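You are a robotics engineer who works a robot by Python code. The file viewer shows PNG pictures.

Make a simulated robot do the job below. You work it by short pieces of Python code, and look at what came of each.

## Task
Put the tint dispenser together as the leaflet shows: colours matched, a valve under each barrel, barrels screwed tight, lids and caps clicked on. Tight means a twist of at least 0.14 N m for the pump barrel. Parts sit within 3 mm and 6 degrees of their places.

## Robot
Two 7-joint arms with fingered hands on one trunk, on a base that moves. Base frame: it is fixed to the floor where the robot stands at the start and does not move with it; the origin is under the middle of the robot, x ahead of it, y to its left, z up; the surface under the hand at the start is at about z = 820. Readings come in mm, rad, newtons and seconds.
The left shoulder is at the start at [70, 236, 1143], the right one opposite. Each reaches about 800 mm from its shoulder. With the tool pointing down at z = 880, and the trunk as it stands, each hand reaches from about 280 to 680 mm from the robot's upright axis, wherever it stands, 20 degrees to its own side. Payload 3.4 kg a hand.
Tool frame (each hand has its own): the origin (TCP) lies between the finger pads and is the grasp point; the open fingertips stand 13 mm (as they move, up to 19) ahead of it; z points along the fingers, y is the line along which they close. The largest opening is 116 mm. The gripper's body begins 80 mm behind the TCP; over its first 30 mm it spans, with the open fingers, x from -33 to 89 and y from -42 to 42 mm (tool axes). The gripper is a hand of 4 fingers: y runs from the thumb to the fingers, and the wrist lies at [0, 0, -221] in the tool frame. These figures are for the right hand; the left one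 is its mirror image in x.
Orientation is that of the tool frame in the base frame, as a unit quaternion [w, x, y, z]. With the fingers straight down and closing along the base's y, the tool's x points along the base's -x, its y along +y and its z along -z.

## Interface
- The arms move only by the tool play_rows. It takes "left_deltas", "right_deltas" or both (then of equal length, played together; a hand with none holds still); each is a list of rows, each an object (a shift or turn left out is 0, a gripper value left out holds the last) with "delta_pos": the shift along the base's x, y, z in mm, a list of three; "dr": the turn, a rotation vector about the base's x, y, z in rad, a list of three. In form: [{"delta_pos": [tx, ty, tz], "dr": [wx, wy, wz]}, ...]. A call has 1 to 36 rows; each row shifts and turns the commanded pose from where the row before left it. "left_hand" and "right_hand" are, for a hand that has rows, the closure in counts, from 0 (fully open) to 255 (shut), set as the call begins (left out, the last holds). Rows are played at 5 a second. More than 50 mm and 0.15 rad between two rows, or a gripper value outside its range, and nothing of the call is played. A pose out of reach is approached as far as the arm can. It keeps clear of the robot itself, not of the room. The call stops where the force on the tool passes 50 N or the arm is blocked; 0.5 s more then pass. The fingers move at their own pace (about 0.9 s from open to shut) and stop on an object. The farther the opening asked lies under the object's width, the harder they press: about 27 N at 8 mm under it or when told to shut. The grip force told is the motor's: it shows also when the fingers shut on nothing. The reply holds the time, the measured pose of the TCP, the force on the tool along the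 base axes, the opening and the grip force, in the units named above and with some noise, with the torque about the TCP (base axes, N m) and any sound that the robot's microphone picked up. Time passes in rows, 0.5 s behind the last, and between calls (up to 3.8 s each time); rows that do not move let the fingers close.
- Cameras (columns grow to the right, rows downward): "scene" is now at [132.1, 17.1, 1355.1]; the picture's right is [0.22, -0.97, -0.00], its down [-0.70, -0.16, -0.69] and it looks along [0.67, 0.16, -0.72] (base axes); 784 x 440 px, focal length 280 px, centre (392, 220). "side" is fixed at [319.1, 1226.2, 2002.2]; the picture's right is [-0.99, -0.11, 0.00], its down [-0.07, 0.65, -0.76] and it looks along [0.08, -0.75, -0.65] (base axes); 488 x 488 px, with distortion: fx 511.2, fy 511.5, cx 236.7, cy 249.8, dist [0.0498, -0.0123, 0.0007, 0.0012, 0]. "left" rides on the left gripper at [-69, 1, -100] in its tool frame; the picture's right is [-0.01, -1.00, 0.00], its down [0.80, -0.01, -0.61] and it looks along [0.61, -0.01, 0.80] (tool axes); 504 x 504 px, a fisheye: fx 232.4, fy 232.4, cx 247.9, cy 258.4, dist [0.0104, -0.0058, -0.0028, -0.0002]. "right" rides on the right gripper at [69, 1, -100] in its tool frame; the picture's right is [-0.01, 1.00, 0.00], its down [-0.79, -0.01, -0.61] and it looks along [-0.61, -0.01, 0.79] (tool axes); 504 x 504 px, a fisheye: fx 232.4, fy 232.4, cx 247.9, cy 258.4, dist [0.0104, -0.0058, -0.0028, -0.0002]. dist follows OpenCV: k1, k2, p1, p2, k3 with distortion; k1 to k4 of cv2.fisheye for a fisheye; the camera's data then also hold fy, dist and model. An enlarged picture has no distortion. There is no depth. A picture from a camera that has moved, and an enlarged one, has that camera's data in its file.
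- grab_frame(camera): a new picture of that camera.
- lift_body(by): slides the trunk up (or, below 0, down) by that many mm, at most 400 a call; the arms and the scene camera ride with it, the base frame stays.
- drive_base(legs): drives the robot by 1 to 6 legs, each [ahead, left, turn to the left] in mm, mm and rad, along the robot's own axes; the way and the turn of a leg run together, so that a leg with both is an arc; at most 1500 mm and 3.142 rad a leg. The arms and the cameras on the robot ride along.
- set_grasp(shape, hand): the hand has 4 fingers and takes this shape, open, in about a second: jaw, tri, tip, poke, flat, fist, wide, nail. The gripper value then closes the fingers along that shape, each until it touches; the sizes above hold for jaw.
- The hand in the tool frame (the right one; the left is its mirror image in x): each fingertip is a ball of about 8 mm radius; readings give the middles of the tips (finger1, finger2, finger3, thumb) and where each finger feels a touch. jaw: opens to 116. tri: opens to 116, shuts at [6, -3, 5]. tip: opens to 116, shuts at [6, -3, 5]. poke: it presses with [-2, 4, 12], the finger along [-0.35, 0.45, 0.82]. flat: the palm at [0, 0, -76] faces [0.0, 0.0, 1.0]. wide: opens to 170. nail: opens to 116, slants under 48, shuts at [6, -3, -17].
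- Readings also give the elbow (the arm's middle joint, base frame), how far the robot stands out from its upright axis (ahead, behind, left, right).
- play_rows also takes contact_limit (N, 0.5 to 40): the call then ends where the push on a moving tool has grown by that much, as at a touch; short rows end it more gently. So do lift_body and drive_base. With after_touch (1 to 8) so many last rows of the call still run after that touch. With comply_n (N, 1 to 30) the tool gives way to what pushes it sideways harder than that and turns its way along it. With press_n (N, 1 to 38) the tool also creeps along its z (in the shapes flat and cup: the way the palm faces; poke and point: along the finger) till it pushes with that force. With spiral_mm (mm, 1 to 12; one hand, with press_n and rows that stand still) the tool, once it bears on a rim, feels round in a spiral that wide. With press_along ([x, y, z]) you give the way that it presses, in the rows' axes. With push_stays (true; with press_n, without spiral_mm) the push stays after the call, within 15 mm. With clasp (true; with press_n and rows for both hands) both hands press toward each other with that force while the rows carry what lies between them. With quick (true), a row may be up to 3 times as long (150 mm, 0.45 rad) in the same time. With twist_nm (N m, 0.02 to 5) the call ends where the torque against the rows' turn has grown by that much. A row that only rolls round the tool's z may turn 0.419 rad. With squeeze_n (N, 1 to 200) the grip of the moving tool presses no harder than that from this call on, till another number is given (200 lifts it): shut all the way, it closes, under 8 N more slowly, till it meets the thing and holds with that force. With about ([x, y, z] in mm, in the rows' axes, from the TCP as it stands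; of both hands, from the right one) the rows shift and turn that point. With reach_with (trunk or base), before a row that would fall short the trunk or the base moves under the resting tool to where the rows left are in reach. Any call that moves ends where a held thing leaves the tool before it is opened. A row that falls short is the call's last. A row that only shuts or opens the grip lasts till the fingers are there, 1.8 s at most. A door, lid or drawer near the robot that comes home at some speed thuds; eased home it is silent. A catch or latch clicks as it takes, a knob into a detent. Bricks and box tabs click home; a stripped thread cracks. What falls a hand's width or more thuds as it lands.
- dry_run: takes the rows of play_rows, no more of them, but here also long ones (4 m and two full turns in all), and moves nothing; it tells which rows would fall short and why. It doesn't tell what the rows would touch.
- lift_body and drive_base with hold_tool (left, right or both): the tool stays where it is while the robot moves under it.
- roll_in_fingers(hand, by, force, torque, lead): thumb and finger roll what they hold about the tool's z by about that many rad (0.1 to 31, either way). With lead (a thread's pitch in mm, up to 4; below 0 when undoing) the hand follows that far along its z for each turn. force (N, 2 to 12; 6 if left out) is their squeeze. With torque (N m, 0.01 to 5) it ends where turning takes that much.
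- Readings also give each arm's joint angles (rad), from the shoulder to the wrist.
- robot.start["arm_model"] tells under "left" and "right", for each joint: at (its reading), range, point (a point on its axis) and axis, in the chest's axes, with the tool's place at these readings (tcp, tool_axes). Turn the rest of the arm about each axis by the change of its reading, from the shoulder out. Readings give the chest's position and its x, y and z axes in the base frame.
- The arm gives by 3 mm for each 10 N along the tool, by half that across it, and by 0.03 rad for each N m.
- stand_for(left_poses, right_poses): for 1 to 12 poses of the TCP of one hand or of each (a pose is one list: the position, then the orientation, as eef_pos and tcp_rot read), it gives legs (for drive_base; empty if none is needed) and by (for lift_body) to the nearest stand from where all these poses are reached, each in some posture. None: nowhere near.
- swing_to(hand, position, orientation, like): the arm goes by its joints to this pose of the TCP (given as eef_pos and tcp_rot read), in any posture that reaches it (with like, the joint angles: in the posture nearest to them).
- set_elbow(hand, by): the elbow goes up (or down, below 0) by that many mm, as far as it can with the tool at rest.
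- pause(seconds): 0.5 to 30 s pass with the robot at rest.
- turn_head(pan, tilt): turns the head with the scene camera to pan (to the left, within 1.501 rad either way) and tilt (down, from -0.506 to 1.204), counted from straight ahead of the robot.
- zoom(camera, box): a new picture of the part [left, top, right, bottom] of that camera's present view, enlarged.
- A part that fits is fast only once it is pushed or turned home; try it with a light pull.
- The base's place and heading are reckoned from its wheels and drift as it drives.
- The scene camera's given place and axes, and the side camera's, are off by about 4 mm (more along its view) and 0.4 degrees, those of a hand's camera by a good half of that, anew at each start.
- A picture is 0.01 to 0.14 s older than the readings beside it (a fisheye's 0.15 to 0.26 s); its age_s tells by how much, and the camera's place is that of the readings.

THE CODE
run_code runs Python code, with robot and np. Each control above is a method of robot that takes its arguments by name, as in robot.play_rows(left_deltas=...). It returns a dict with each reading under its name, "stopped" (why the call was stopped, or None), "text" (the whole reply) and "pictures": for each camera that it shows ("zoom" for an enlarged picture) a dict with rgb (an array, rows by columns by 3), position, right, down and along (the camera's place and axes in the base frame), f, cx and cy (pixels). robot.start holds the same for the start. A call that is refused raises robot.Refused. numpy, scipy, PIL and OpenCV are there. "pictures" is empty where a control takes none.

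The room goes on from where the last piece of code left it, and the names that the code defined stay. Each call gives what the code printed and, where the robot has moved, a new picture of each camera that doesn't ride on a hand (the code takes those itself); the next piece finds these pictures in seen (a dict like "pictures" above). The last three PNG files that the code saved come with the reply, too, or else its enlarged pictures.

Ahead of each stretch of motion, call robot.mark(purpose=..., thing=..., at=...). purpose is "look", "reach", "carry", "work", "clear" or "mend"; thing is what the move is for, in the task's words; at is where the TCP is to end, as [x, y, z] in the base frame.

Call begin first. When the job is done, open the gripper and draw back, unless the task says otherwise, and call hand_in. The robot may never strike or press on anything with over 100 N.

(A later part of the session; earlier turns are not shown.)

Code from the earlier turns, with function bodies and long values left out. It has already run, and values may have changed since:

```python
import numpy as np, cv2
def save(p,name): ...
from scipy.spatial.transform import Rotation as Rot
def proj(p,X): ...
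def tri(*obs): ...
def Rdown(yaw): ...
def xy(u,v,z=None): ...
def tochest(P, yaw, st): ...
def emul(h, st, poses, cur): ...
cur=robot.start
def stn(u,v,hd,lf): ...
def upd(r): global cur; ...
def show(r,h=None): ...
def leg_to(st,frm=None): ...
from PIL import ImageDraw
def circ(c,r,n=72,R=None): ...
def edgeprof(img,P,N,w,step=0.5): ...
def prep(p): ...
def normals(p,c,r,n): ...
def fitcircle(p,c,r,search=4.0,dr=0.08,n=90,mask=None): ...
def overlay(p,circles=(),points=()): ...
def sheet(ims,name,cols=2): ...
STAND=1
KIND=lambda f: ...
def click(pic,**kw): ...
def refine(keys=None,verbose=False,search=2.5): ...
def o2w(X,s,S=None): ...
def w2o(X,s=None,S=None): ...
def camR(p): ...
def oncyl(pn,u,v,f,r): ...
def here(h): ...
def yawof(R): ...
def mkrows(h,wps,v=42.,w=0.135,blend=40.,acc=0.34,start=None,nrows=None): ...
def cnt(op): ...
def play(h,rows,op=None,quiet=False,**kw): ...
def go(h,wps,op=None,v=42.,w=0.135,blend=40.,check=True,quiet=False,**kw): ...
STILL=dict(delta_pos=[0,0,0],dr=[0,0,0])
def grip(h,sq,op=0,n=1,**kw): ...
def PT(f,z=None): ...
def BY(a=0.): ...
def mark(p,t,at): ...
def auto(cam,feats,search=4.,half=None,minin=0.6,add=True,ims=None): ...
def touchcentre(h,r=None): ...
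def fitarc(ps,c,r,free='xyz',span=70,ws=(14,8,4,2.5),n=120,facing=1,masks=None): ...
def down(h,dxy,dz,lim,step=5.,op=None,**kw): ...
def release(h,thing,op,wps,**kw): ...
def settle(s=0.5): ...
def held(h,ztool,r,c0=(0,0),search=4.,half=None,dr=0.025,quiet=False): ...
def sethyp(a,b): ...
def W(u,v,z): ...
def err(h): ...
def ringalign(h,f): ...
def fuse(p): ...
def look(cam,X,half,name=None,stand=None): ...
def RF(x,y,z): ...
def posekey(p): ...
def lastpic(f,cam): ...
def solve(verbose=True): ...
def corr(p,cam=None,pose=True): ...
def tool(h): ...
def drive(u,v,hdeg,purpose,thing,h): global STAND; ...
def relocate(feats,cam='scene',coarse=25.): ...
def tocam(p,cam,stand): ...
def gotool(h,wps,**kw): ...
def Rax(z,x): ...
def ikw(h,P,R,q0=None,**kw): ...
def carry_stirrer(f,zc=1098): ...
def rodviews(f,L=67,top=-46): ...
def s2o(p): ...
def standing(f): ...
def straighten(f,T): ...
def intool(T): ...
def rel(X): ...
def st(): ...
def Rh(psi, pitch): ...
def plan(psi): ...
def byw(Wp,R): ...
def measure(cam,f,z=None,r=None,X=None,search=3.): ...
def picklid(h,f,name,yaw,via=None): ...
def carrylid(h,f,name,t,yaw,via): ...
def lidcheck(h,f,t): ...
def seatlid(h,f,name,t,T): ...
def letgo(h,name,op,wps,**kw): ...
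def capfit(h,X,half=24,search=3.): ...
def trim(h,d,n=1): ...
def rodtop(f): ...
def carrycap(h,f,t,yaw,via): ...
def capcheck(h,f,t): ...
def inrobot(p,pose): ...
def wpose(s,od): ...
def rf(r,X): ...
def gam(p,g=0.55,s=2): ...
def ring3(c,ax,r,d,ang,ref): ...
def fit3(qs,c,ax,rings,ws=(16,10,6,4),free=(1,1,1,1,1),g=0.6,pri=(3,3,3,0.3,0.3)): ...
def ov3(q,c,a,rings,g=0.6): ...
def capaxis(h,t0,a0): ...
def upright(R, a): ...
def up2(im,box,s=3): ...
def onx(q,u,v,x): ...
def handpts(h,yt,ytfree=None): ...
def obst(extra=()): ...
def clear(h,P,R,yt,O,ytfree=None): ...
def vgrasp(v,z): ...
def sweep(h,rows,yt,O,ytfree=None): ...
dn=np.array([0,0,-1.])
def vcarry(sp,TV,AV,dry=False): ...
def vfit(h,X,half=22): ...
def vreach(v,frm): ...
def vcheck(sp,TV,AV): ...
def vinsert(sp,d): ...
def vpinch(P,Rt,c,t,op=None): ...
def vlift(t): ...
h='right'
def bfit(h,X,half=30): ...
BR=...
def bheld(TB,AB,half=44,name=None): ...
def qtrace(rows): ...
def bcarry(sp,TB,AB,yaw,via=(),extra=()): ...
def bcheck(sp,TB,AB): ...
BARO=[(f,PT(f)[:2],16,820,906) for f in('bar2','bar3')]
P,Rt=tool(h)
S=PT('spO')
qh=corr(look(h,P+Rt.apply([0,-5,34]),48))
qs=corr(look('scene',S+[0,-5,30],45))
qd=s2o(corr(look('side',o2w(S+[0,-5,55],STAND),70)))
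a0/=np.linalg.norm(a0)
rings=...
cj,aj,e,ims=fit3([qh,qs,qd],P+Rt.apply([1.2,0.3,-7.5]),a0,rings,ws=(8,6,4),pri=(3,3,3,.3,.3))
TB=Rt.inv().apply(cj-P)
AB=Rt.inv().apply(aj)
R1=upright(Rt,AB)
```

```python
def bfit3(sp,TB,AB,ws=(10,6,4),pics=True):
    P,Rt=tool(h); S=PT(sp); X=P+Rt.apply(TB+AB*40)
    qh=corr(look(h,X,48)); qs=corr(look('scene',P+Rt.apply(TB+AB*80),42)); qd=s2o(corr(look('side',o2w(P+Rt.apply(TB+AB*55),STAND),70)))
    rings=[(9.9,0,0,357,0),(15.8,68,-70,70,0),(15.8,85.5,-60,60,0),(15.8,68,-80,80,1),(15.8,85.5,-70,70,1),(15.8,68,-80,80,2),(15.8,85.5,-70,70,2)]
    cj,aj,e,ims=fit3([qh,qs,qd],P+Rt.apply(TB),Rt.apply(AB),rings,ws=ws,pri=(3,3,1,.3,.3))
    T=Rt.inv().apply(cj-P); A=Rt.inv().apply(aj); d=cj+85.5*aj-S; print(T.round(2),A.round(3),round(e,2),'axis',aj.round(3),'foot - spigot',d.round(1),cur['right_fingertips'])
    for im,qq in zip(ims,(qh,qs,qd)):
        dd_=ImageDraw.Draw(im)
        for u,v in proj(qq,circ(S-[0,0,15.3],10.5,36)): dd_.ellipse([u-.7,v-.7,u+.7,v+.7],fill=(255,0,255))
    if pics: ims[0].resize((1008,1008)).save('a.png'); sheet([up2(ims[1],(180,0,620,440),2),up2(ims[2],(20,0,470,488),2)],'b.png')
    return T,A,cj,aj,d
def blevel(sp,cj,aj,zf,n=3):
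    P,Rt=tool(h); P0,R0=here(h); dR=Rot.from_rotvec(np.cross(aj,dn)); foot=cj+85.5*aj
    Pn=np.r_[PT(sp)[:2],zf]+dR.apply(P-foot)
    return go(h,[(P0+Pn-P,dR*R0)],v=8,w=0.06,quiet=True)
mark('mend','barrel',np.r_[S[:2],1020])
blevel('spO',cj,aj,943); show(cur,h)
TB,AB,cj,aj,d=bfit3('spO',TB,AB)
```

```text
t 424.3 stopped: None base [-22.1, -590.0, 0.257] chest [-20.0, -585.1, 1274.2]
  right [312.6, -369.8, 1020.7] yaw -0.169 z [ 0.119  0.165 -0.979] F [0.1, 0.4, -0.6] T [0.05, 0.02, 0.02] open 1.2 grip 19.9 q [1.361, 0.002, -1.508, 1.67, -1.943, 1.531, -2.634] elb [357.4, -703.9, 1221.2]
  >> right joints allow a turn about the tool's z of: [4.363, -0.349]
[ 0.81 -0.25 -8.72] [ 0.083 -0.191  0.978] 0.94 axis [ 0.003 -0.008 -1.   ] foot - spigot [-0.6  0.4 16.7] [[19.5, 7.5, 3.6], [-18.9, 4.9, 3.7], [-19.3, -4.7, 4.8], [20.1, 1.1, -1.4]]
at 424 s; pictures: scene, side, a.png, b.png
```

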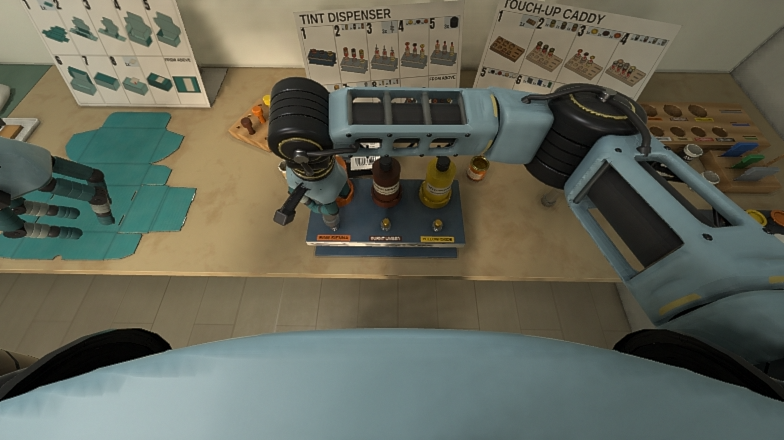

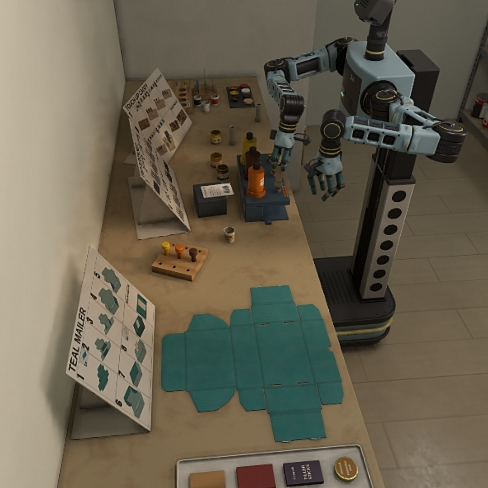

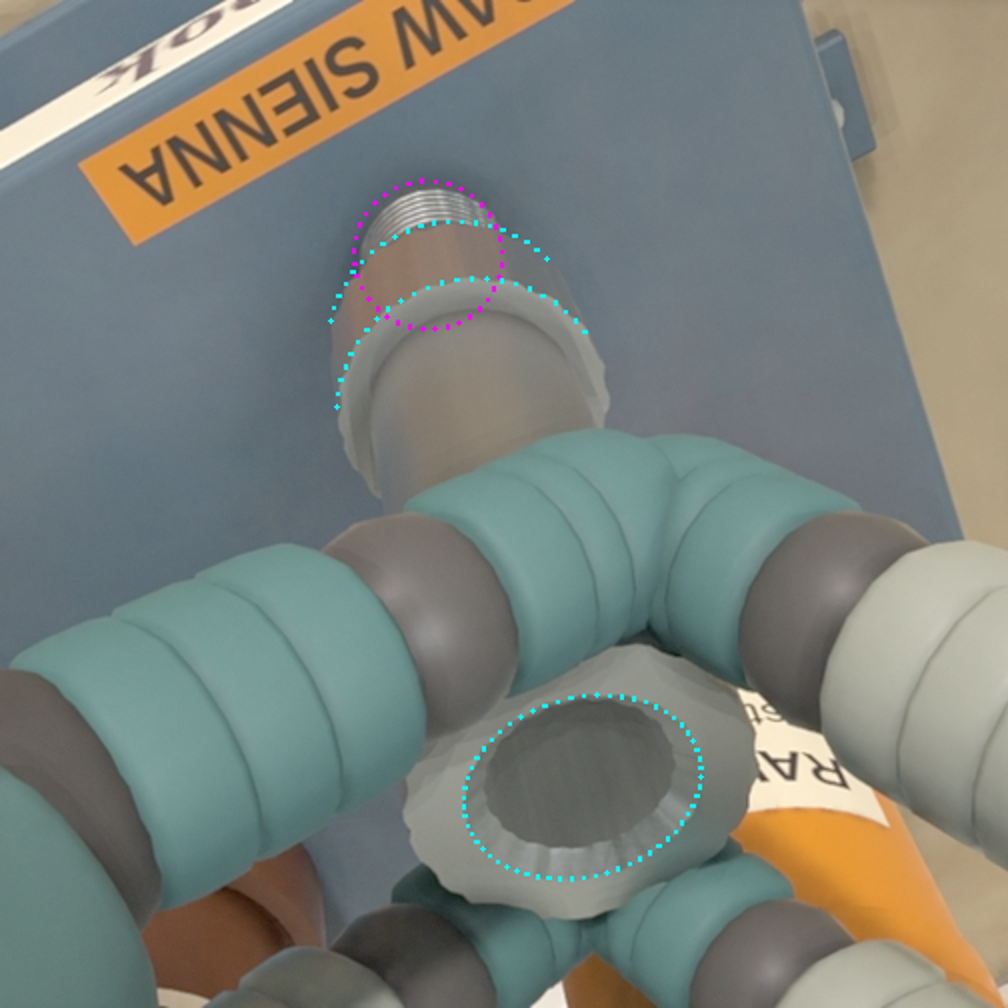

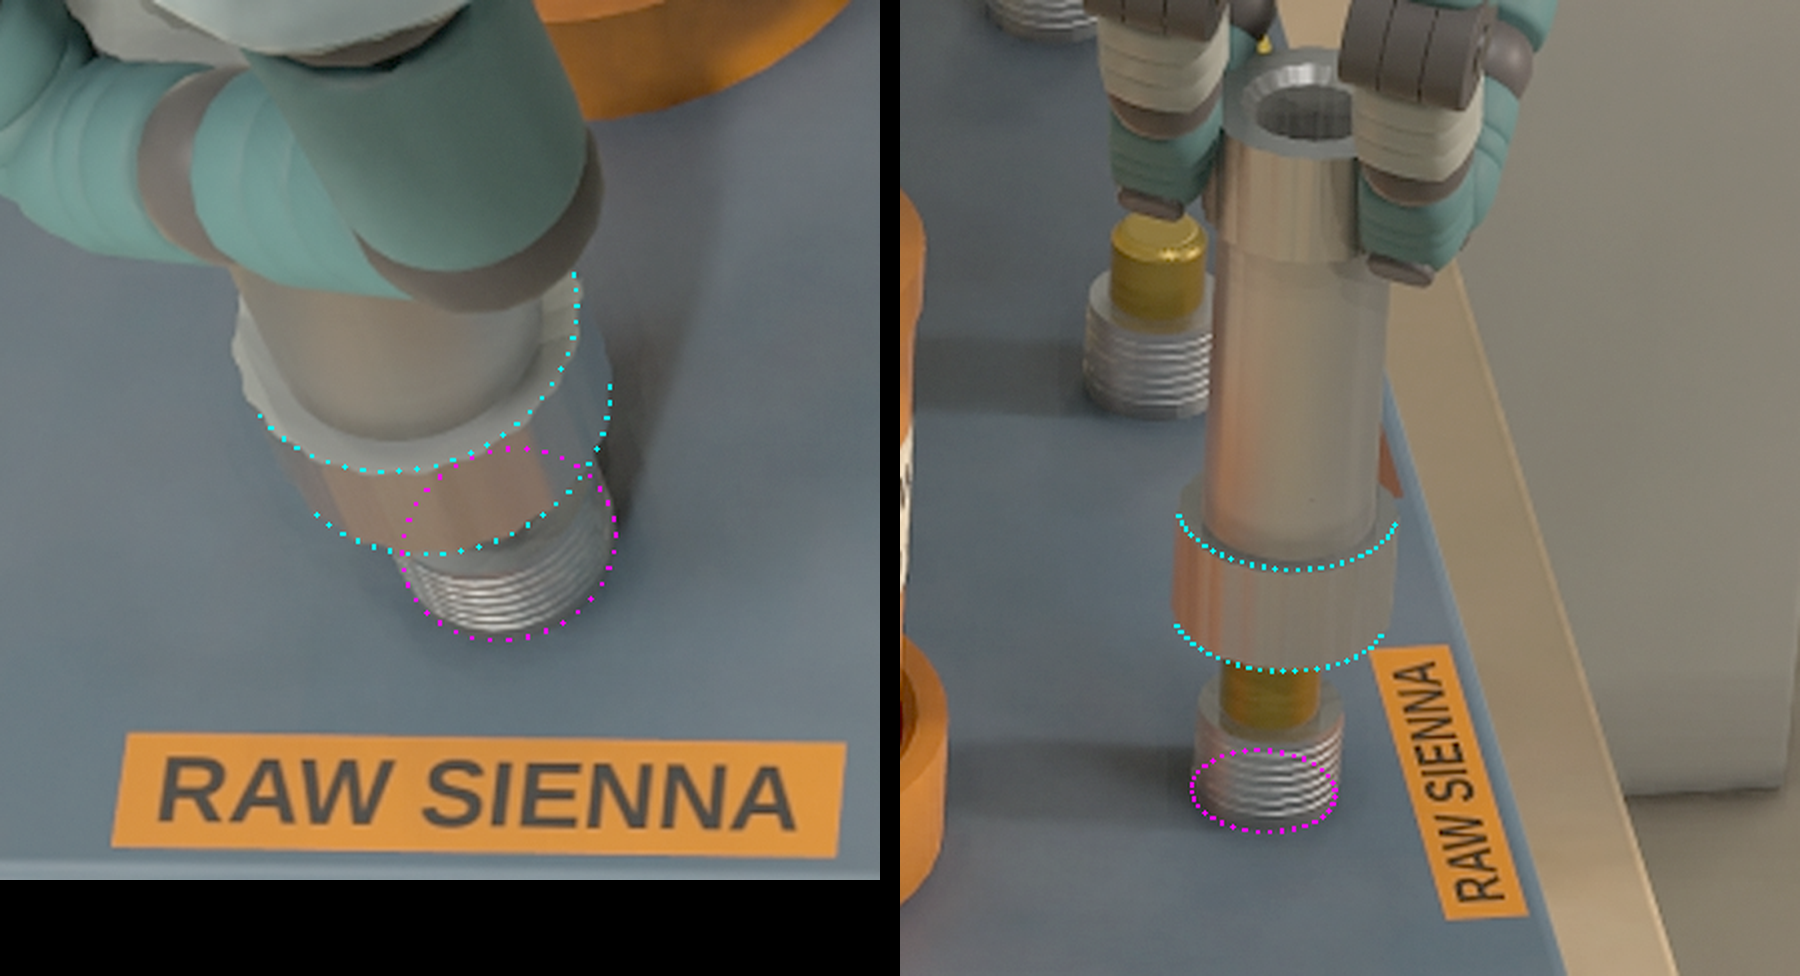

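```python
z0=here(h)[0][2]; mark('carry','barrel',here(h)[0]+[0.6,-0.4,-22])
rows=[dict(delta_pos=[0.7,-0.3,-3])]+[dict(delta_pos=[0,0,z]) for z in(-4,-4,-3,-3,-2,-2,-2,-2,-2,-2,-2,-2)]
play(h,rows,contact_limit=2.5); print('travel',z0-here(h)[0][2])
TB,AB,cj,aj,d=bfit3('spO',TB,AB)
```

```text
t 427.0 stopped: stopped in row 11 (right hand): the force on the tool changed by as much as was asked; the commanded pose now lies on the row's line, as far along as the tool got base [-22.1, -590.0, 0.257] chest [-20.2, -584.7, 1274.2]
  right [313.3, -372.0, 995.2] yaw -0.168 z [ 0.125  0.171 -0.977] F [-1.2, 2.0, -0.6] T [0.01, 0.02, 0.0] open 0.9 grip 20.0 q [1.328, 0.012, -1.559, 1.665, -1.986, 1.48, -2.63] elb [353.8, -710.8, 1211.1]
  >> right joints allow a turn about the tool's z of: [4.363, -0.349]
  >> stopped in row 11 (right hand): the force on the tool changed by as much as was asked; the commanded pose now lies on the row's line, as far along as the tool got
travel 25.5
[ 0.66 -0.24 -8.5 ] [ 0.09  -0.188  0.978] 0.57 axis [ 0.003  0.    -1.   ] foot - spigot [-0.  -0.  -9.3] [[19.5, 7.5, 3.6], [-19.5, 2.6, 3.4], [-18.8, -3.9, 2.0], [20.1, 1.1, -1.4]]
at 427 s; pictures: scene, side, a.png, b.png
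```

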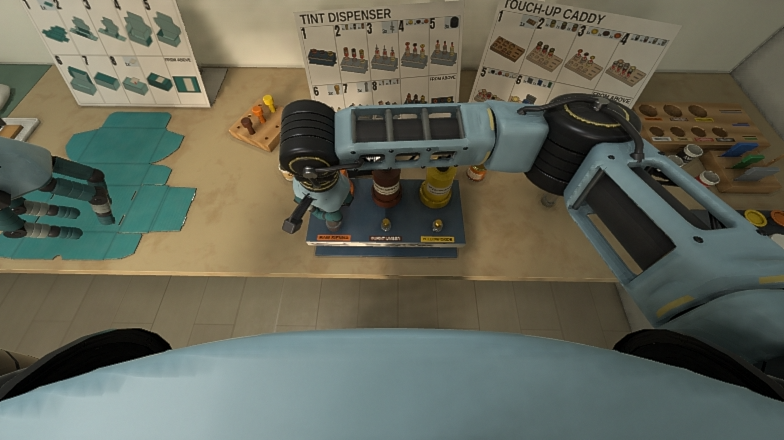

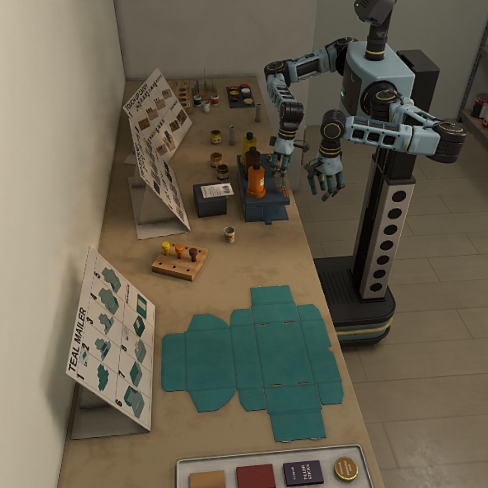

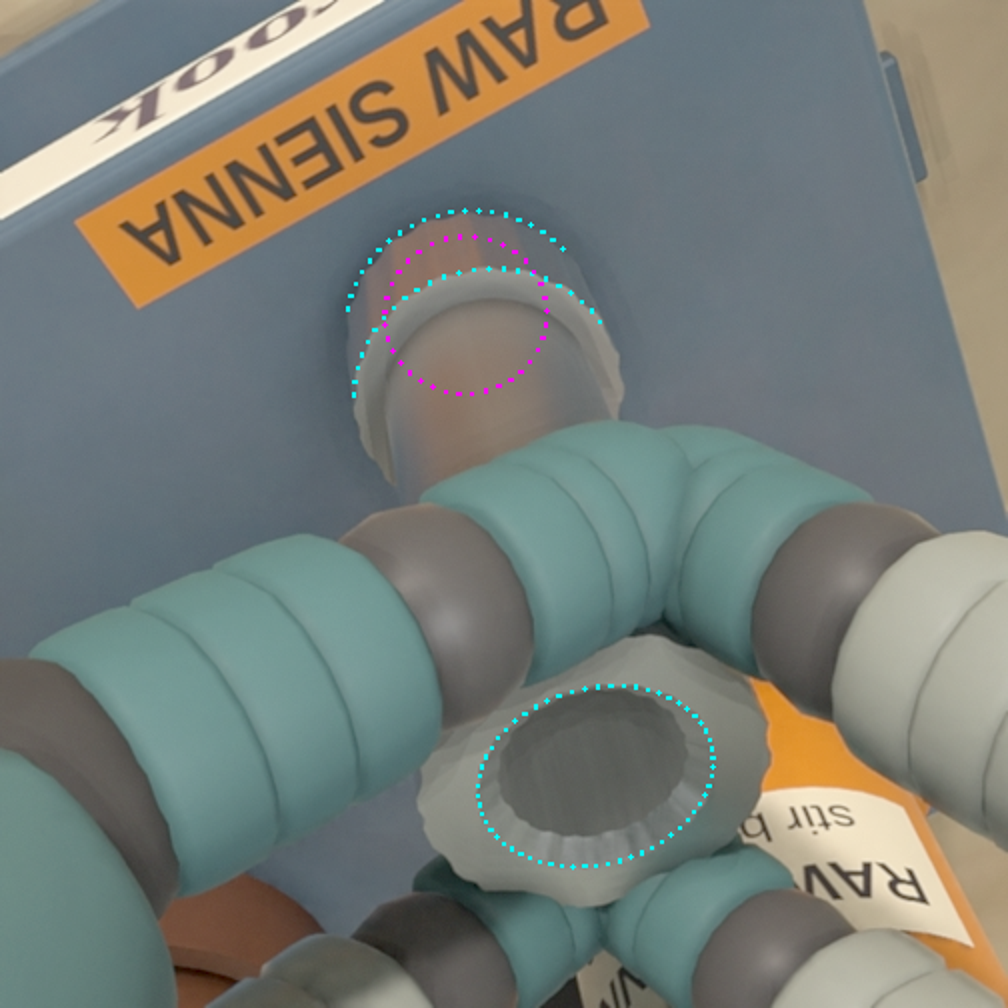

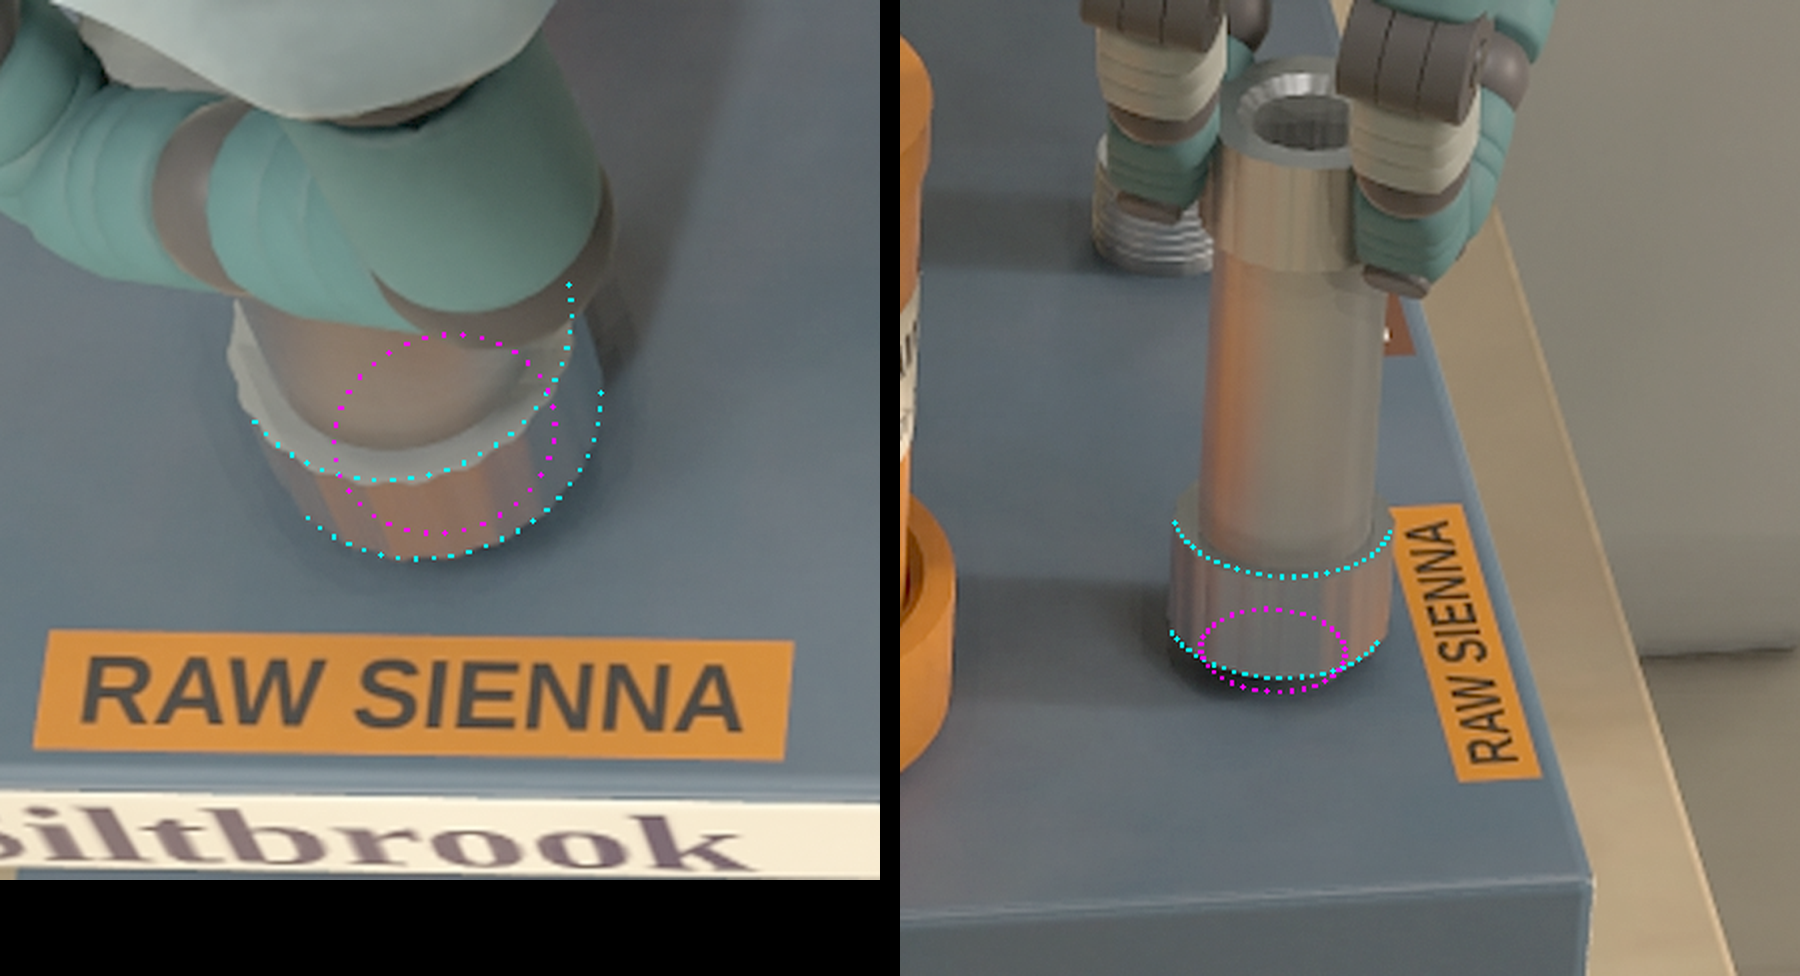

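```python
S=PT('spO'); P,Rt=tool(h); P0,R0=here(h)
Rn=Rdown(-0.02); G=np.r_[S[:2],cj[2]-5.5]
rows=[STILL]+mkrows(h,[(G-(P-P0),Rn)],v=6,w=0.09); print(len(rows),robot.dry_run(right_deltas=rows)['text'][:60],qtrace(rows),min(sweep(h,rows,21,obst())))
print([clear(h,G-[0,0,k],Rdown(y),9,obst())[0] for k in(0,6) for y in np.arange(0,-3.2,-0.3)])
mark('mend','barrel',G); play(h,rows,26,quiet=True); settle(); show(cur,h)
def btop(sp,z):
    P,Rt=tool(h); X=PT(sp,z); q=corr(look(h,X,30)); cj,aj,e,ims=fit3([q],X,dn,[(9.9,0,0,357),(14.75,0,-60,60),(14.75,0,140,220)],ws=(14,8,5,3),free=(1,1,0,0,0))
    t=Rt.inv().apply(cj-P); print('top in tool',t.round(2),round(e,2),'seen - model',(cj-X).round(1),'tool - axis',(P-X).round(1)); return t,ims[0],P,Rt
t,im,P,Rt=btop('spO',cj[2]); im.resize((1008,1008)).save('a.png')
def bheight(sp,zf0,name=None):
    S=PT(sp); X=np.r_[S[:2],zf0+85.5]; qs=corr(look('scene',np.r_[S[:2],zf0+8],32)); qd=s2o(corr(look('side',o2w(np.r_[S[:2],zf0+12],STAND),40)))
    out=[];ims=[]
    for qq in(qs,qd):
        c,a,e,im=fit3([qq],X,dn,[(15.8,68,-70,70),(15.8,85.5,-70,70)],ws=(12,8,5,3),free=(0,0,1,0,0),pri=(3,3,20,1,1)); out+=[round(c[2]-85.5,2),round(e,2)]; ims+=im
    print('foot z scene/side',out)
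    if name: sheet(ims,name)
    return out
bheight('spO',917,'b.png')
```

```text
7 every row is in reach
right fingertips at the last pose, as  [ 1.35 -0.11 -1.53  1.41 -1.8   1.6  -2.92] (18.2, 'canO')
[23.2, 16.0, 10.6, 9.6, 12.5, 12.2, 9.5, 10.8, 16.4, 23.7, 25.7, 23.1, 14.4, 7.4, 5.3, 8.2, 7.9, 5.2, 7.7, 14.9, 23.6, 25.7]
t 430.6 stopped: None base [-22.1, -590.0, 0.257] chest [-20.0, -585.1, 1274.2]
  right [312.3, -373.1, 997.5] yaw -0.016 z [ 0.002  0.002 -1.   ] F [-0.7, -0.1, -0.7] T [0.01, 0.01, 0.02] open 26.2 grip 0.0 q [1.354, -0.105, -1.534, 1.428, -1.794, 1.593, -2.918] elb [344.7, -677.4, 1218.1]
  >> left_mean force: [-0.25, 0.26, 0.41]
  >> right_mean force: [-0.04, 0.14, 0.0]
top in tool [ 0.48  0.04 -5.01] 0.96 seen - model [ 0.6 -0.4  0. ] tool - axis [ 1.1 -0.5 -5. ]
foot z scene/side [np.float64(916.69), 1.01, np.float64(917.27), 0.5]
at 431 s; pictures: scene, side, a.png, b.png
```

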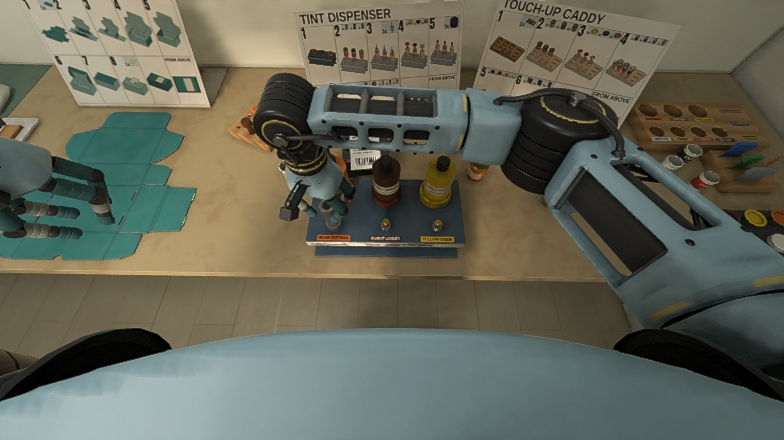

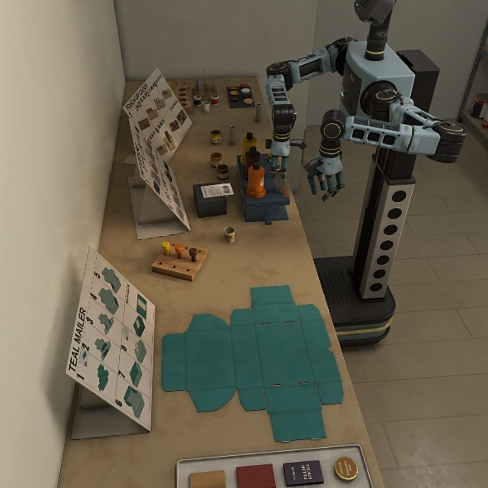

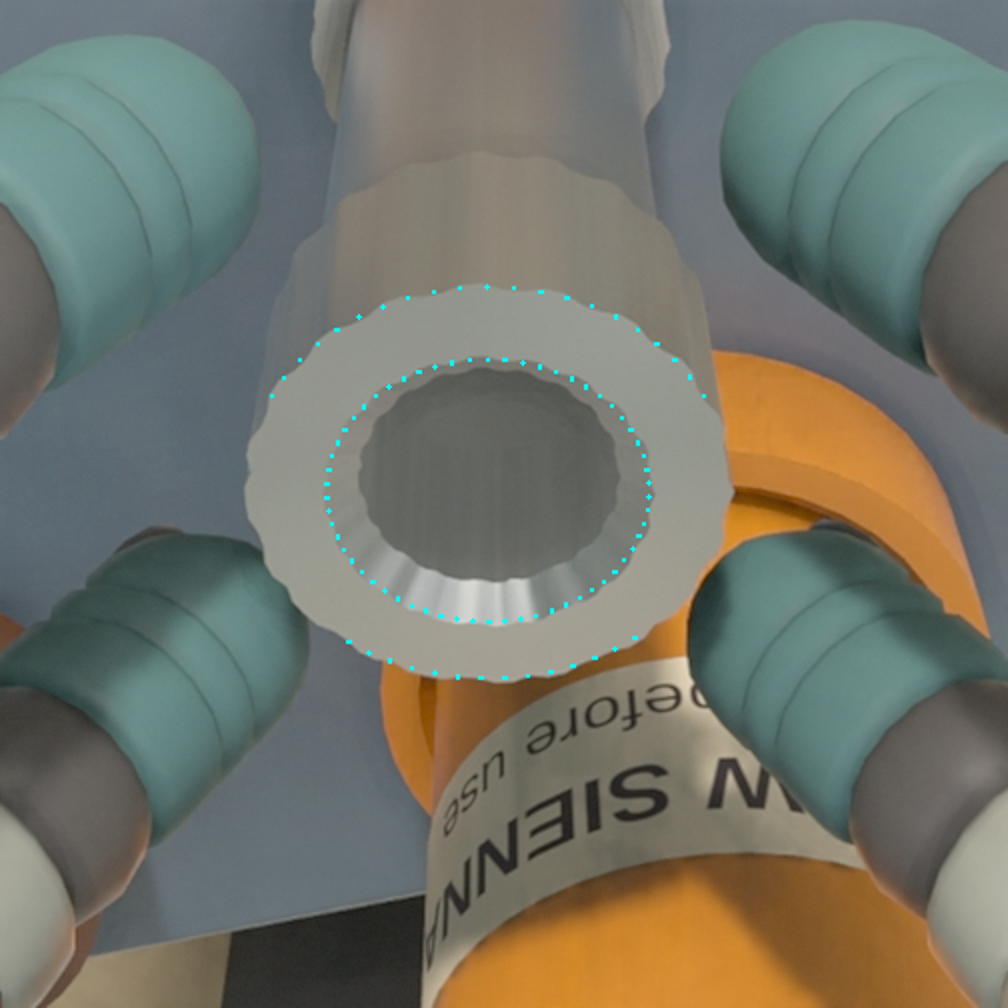

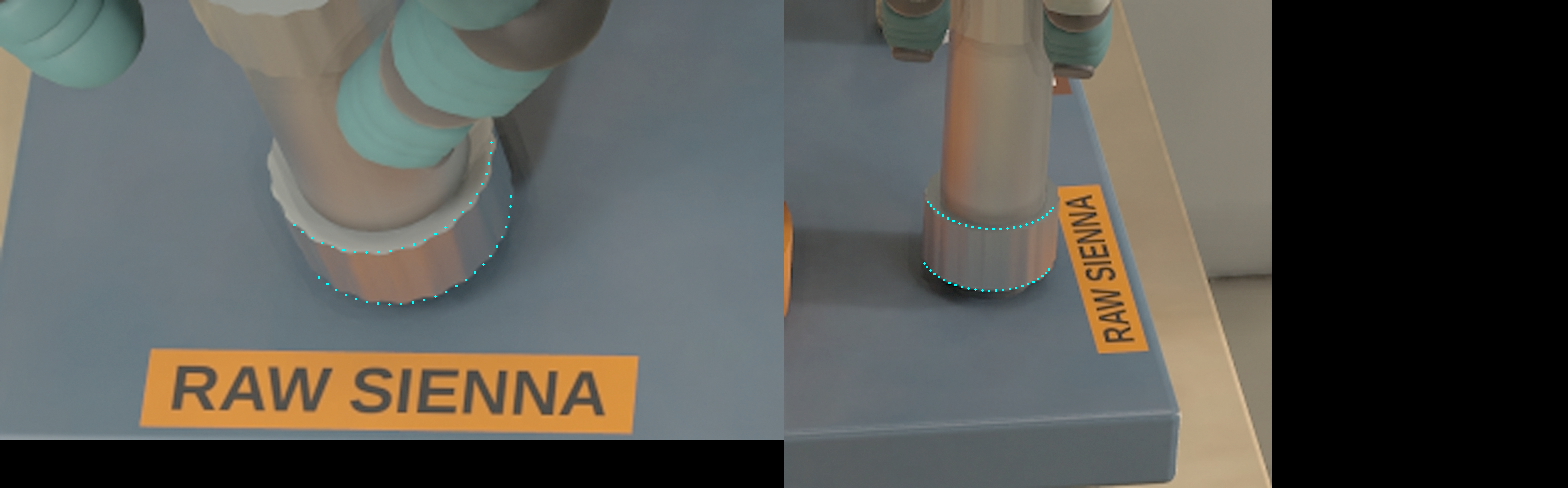

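```python
mark('work','barrel',here(h)[0]-[0,0,2])
grip(h,14,n=2); print(cur['right_fingertips'])
def yawof(h):
    yv=here(h)[1].apply([0,1,0]); return np.arctan2(-yv[0],yv[1])
def turn(n,step,tw,lead=0.,**kw):
    q0=cur[h+'_joint angles'][6]; z0=here(h)[0][2]
    rows=[dict(delta_pos=[0,0,-lead*step/2/np.pi],dr=[0,0,-step]) for _ in range(n)]
    play(h,rows,twist_nm=tw,**kw); print('turned',round(cur[h+'_joint angles'][6]-q0,3),'dz',round(here(h)[0][2]-z0,1),cur[h+'_fingertips'])
turn(24,0.13,0.09,press_n=2.0)
bheight('spO',916,'b.png'); P,Rt=tool(h); save(corr(look(h,P+Rt.apply([0,0,20]),44)),'a.png')
```

```text
t 432.7 stopped: None base [-22.1, -590.0, 0.257] chest [-19.6, -584.9, 1274.2]
  right [311.7, -373.7, 996.5] yaw -0.018 z [ 0.002 -0.    -1.   ] F [0.8, 0.6, -0.2] T [-0.05, -0.01, -0.04] open 3.9 grip 14.1 q [1.353, -0.103, -1.536, 1.429, -1.796, 1.593, -2.915] elb [344.7, -677.4, 1218.1]
  >> left_mean force: [0.1, -0.09, -0.17]
  >> right_mean force: [-0.09, -0.33, 0.12]
  >> right_touch: [[14.1, 6.2, 2.7], [-13.4, 4.8, 1.7], [-14.0, -4.6, 3.3], [14.6, -3.8, 1.6]]
  >> right joints allow a turn about the tool's z of: [6.109, 0.0]
[[19.4, 8.7, 3.3], [-19.2, 5.5, 2.3], [-19.0, -4.1, 2.7], [18.7, -6.9, 3.2]]
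t 438.1 stopped: None base [-22.1, -590.0, 0.257] chest [-20.4, -585.3, 1274.2]
  right [310.9, -373.0, 995.1] yaw -3.138 z [ 0.  0. -1.] F [0.4, -0.2, 0.9] T [-0.03, -0.02, 0.04] open 3.3 grip 13.6 q [1.197, -0.12, -1.395, 1.428, -1.976, 1.721, 0.162] elb [334.2, -676.4, 1181.7]
  >> right_touch: [[13.9, 5.7, 2.9], [-14.3, 4.3, 1.8], [-14.5, -3.9, 2.7], [14.9, -2.3, 3.3]]
  >> right joints allow a turn about the tool's z of: [2.967, -3.142]
turned 3.077 dz -1.4 [[19.4, 8.7, 3.3], [-19.2, 5.2, 1.8], [-19.0, -4.1, 2.7], [19.4, -5.2, 2.6]]
foot z scene/side [np.float64(915.65), 0.98, np.float64(916.28), 0.52]
at 438 s; pictures: scene, side, b.png, a.png
```

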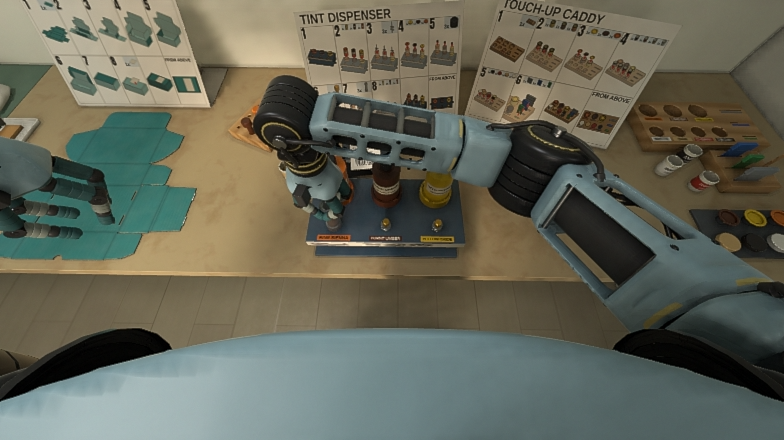

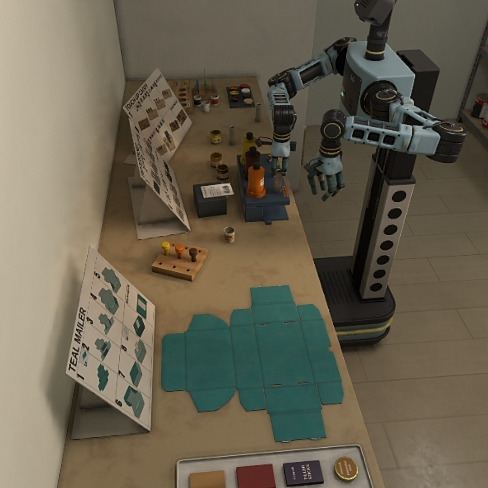

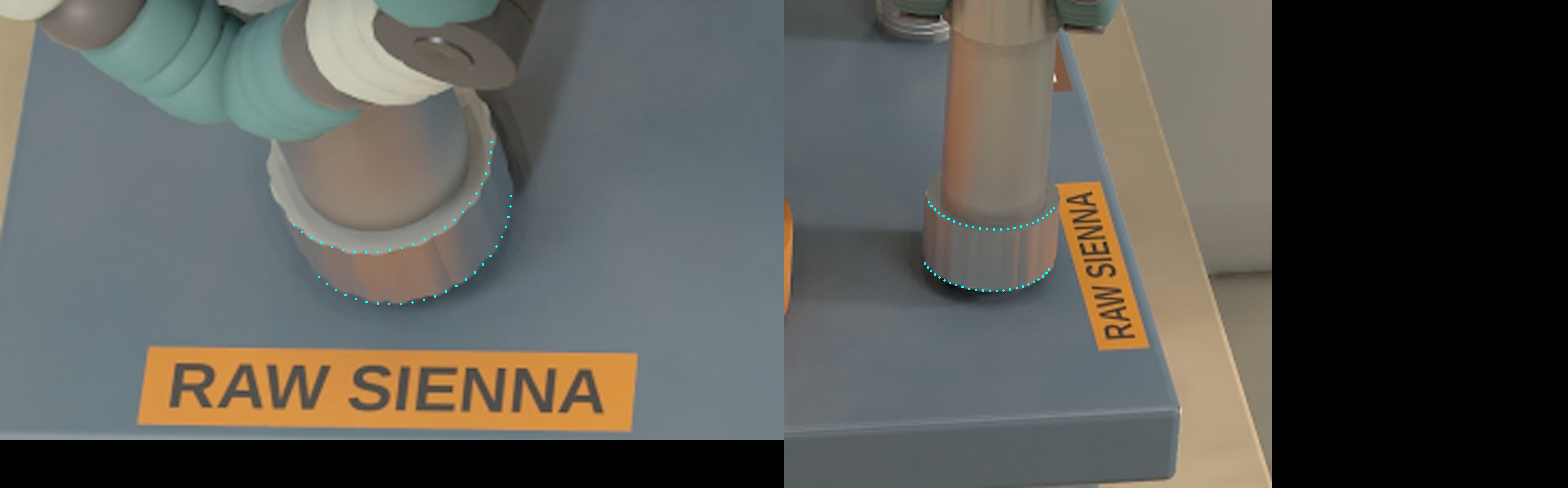

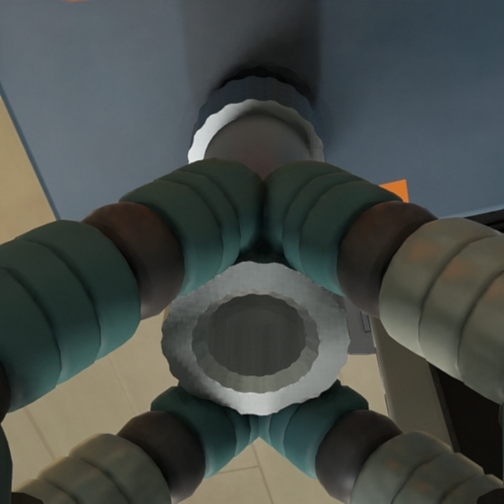

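```python
turn(21,0.13,0.09,press_n=2.0)
bheight('spO',915,'b.png')
```

```text
t 442.9 stopped: None base [-22.0, -590.0, 0.257] chest [-19.4, -584.9, 1274.2]
  right [311.5, -374.4, 992.8] yaw 0.409 z [-0.003 -0.007 -1.   ] F [3.5, 1.2, 1.4] T [-0.01, 0.04, 0.02] open 3.1 grip 14.3 q [0.944, -0.204, -1.154, 1.417, -2.314, 1.927, 2.759] elb [295.7, -668.6, 1131.1]
  >> right_touch: [[15.0, 5.1, 2.4], [-14.4, 4.2, 2.2], [-14.8, -2.4, 3.2], [15.7, -2.9, 2.5]]
  >> right joints allow a turn about the tool's z of: [0.349, -5.934]
turned 2.597 dz -2.3 [[18.9, 7.3, 3.4], [-19.2, 5.2, 1.8], [-19.0, -4.3, 3.0], [19.4, -5.2, 2.6]]
foot z scene/side [np.float64(914.81), 1.0, np.float64(915.32), 0.57]
at 443 s; pictures: scene, side, b.png
```

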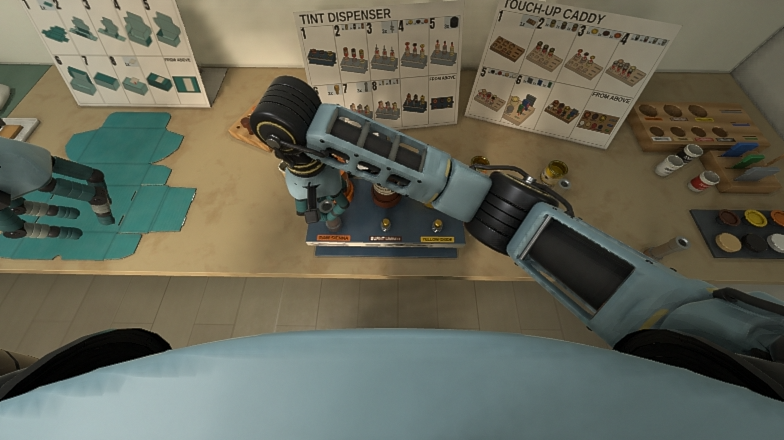

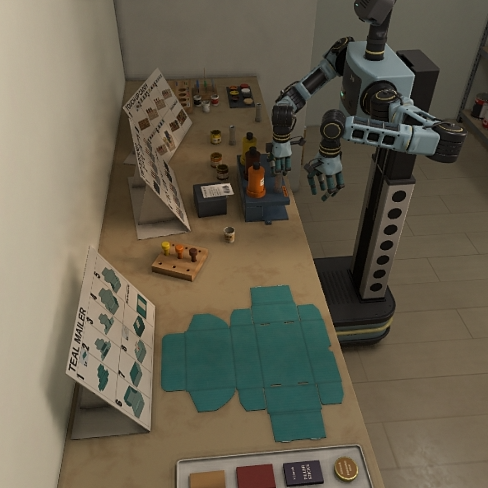

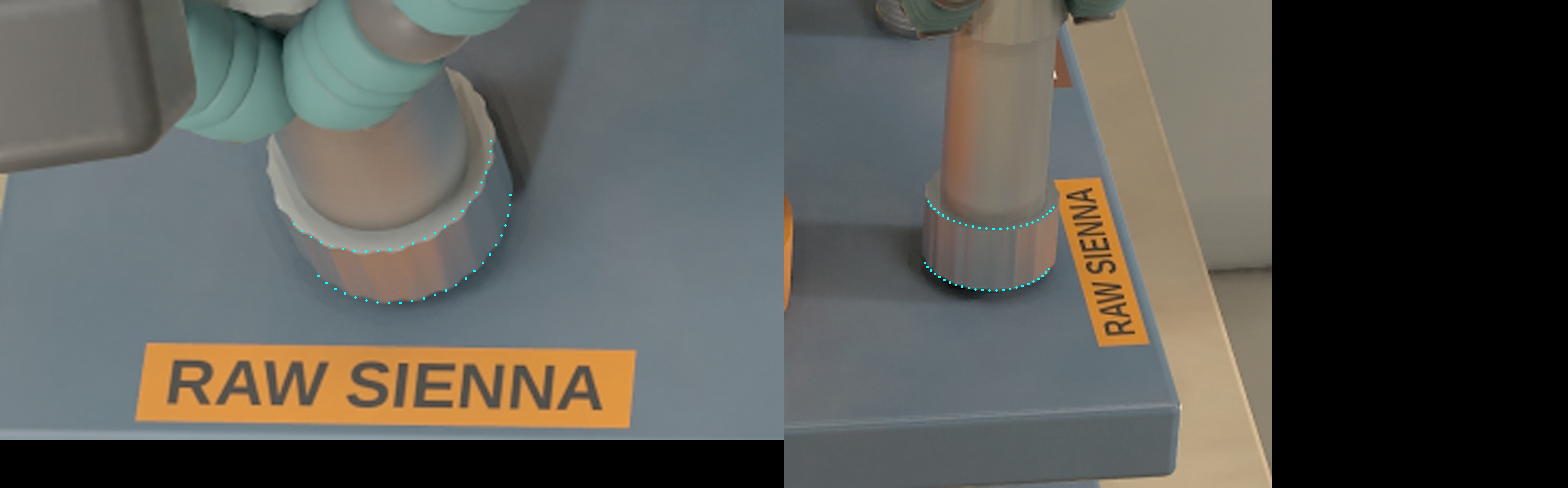

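```python
def rewind(sp,ztop,op=19,target=-2.8):
    S=PT(sp); P,Rt=tool(h); P0,R0=here(h); ang=cur[h+'_joint angles'][6]-target
    G=np.r_[S[:2],ztop-3.0]; dP=G-P; lev=np.cross(Rt.apply([0,0,1]),dn)
    n=int(np.ceil(ang/0.36))+1; wts=np.r_[0.5,np.ones(n-2),0.5]; wts/=wts.sum()
    rows=[dict(delta_pos=[0,0,0.5],dr=[0,0,0]),dict(delta_pos=(dP-[0,0,0.5]).tolist(),dr=lev.tolist())]+[dict(delta_pos=[0,0,0],dr=[0,0,float(ang*w_)]) for w_ in wts]
    tx=robot.dry_run(right_deltas=rows)['text']; cl=min(clear(h,G,Rdown(y),op/2+8,obst())[0] for y in np.arange(0,3.2,0.1)); print(len(rows),tx[:120].split('\n')[0],'clear',cl,dP.round(1))
    if not tx.startswith('every row') or cl<4: return None
    mark('work','barrel',G); play(h,rows,op); return btop(sp,ztop)
r_=rewind('spO',1000.5,target=-2.7)
if r_: r_[1].resize((1008,1008)).save('a.png'); bheight('spO',915)
```

```text
19 every row is in reach clear 6.0 [-0.9  0.   4.5]
t 448.6 stopped: None base [-22.1, -590.0, 0.257] chest [-20.0, -587.5, 1272.4]
  right [311.2, -372.9, 996.2] yaw -0.413 z [ 0.003  0.005 -1.   ] F [1.0, -0.2, 0.1] T [-0.02, 0.0, 0.01] open 17.7 grip 0.0 q [1.447, -0.105, -1.62, 1.438, -1.696, 1.515, -2.499] elb [350.1, -676.6, 1240.0]
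  >> right joints allow a turn about the tool's z of: [5.76, -0.349]
top in tool [-0.61  0.72 -3.53] 0.83 seen - model [0.4 0.2 0. ] tool - axis [-0.5 -0.2 -3.5]
foot z scene/side [np.float64(914.89), 0.98, np.float64(915.39), 0.56]
at 449 s; pictures: scene, side, a.png
```

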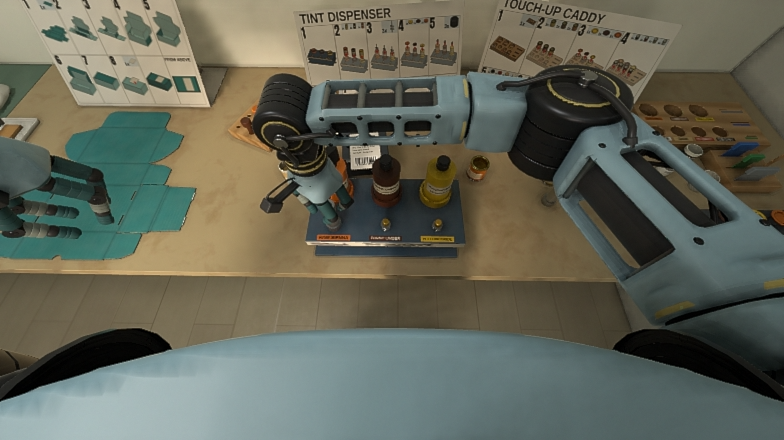

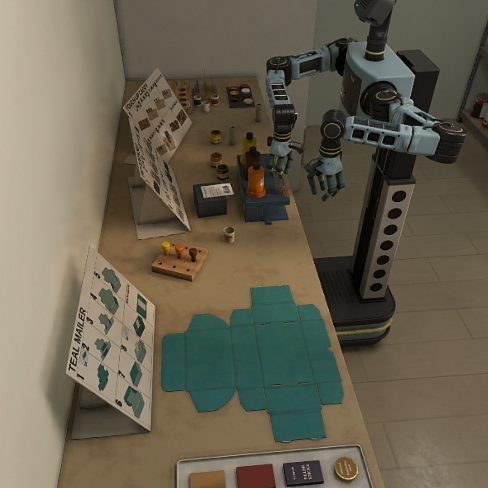

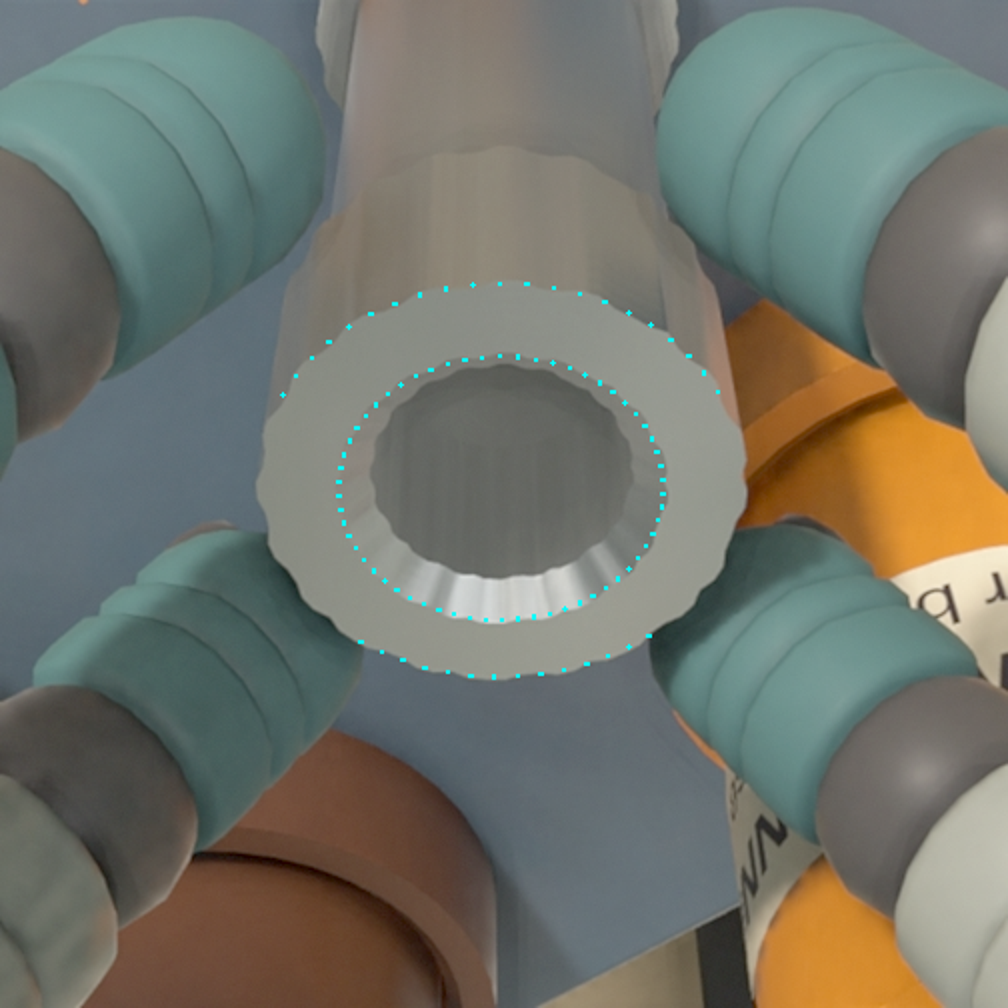

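```python
grip(h,14,n=1,quiet=True); print(cur['right_finger_force'],cur['right_fingertips'])
turn(36,0.145,0.09,lead=2.0)
bheight('spO',914,'b.png')
```

```text
10.0 [[18.3, 7.3, 3.5], [-18.9, 9.3, 4.7], [-19.3, -7.6, 4.1], [18.9, -5.0, 3.6]]
t 457.7 stopped: None base [-22.0, -590.0, 0.257] chest [-18.0, -585.4, 1273.6]
  right [311.1, -373.2, 993.8] yaw 0.649 z [ 0.002  0.001 -1.   ] F [3.2, -0.1, -1.5] T [0.02, -0.02, 0.0] open 0.0 grip 13.5 q [1.119, -0.138, -1.318, 1.435, -2.075, 1.792, 2.63] elb [322.8, -677.2, 1166.3]
  >> right_touch: [[15.5, 3.3, 4.3], [-14.2, 4.7, 4.4], [-13.6, -5.0, 4.3], -]
  >> right joints allow a turn about the tool's z of: [0.524, -5.585]
turned 5.126 dz -1.6 [[19.2, 6.1, 3.6], [-19.2, 7.9, 3.8], [-18.9, -6.6, 5.1], [18.9, -5.0, 3.6]]
foot z scene/side [np.float64(913.14), 1.03, np.float64(913.84), 0.54]
at 458 s; pictures: scene, side, b.png
```

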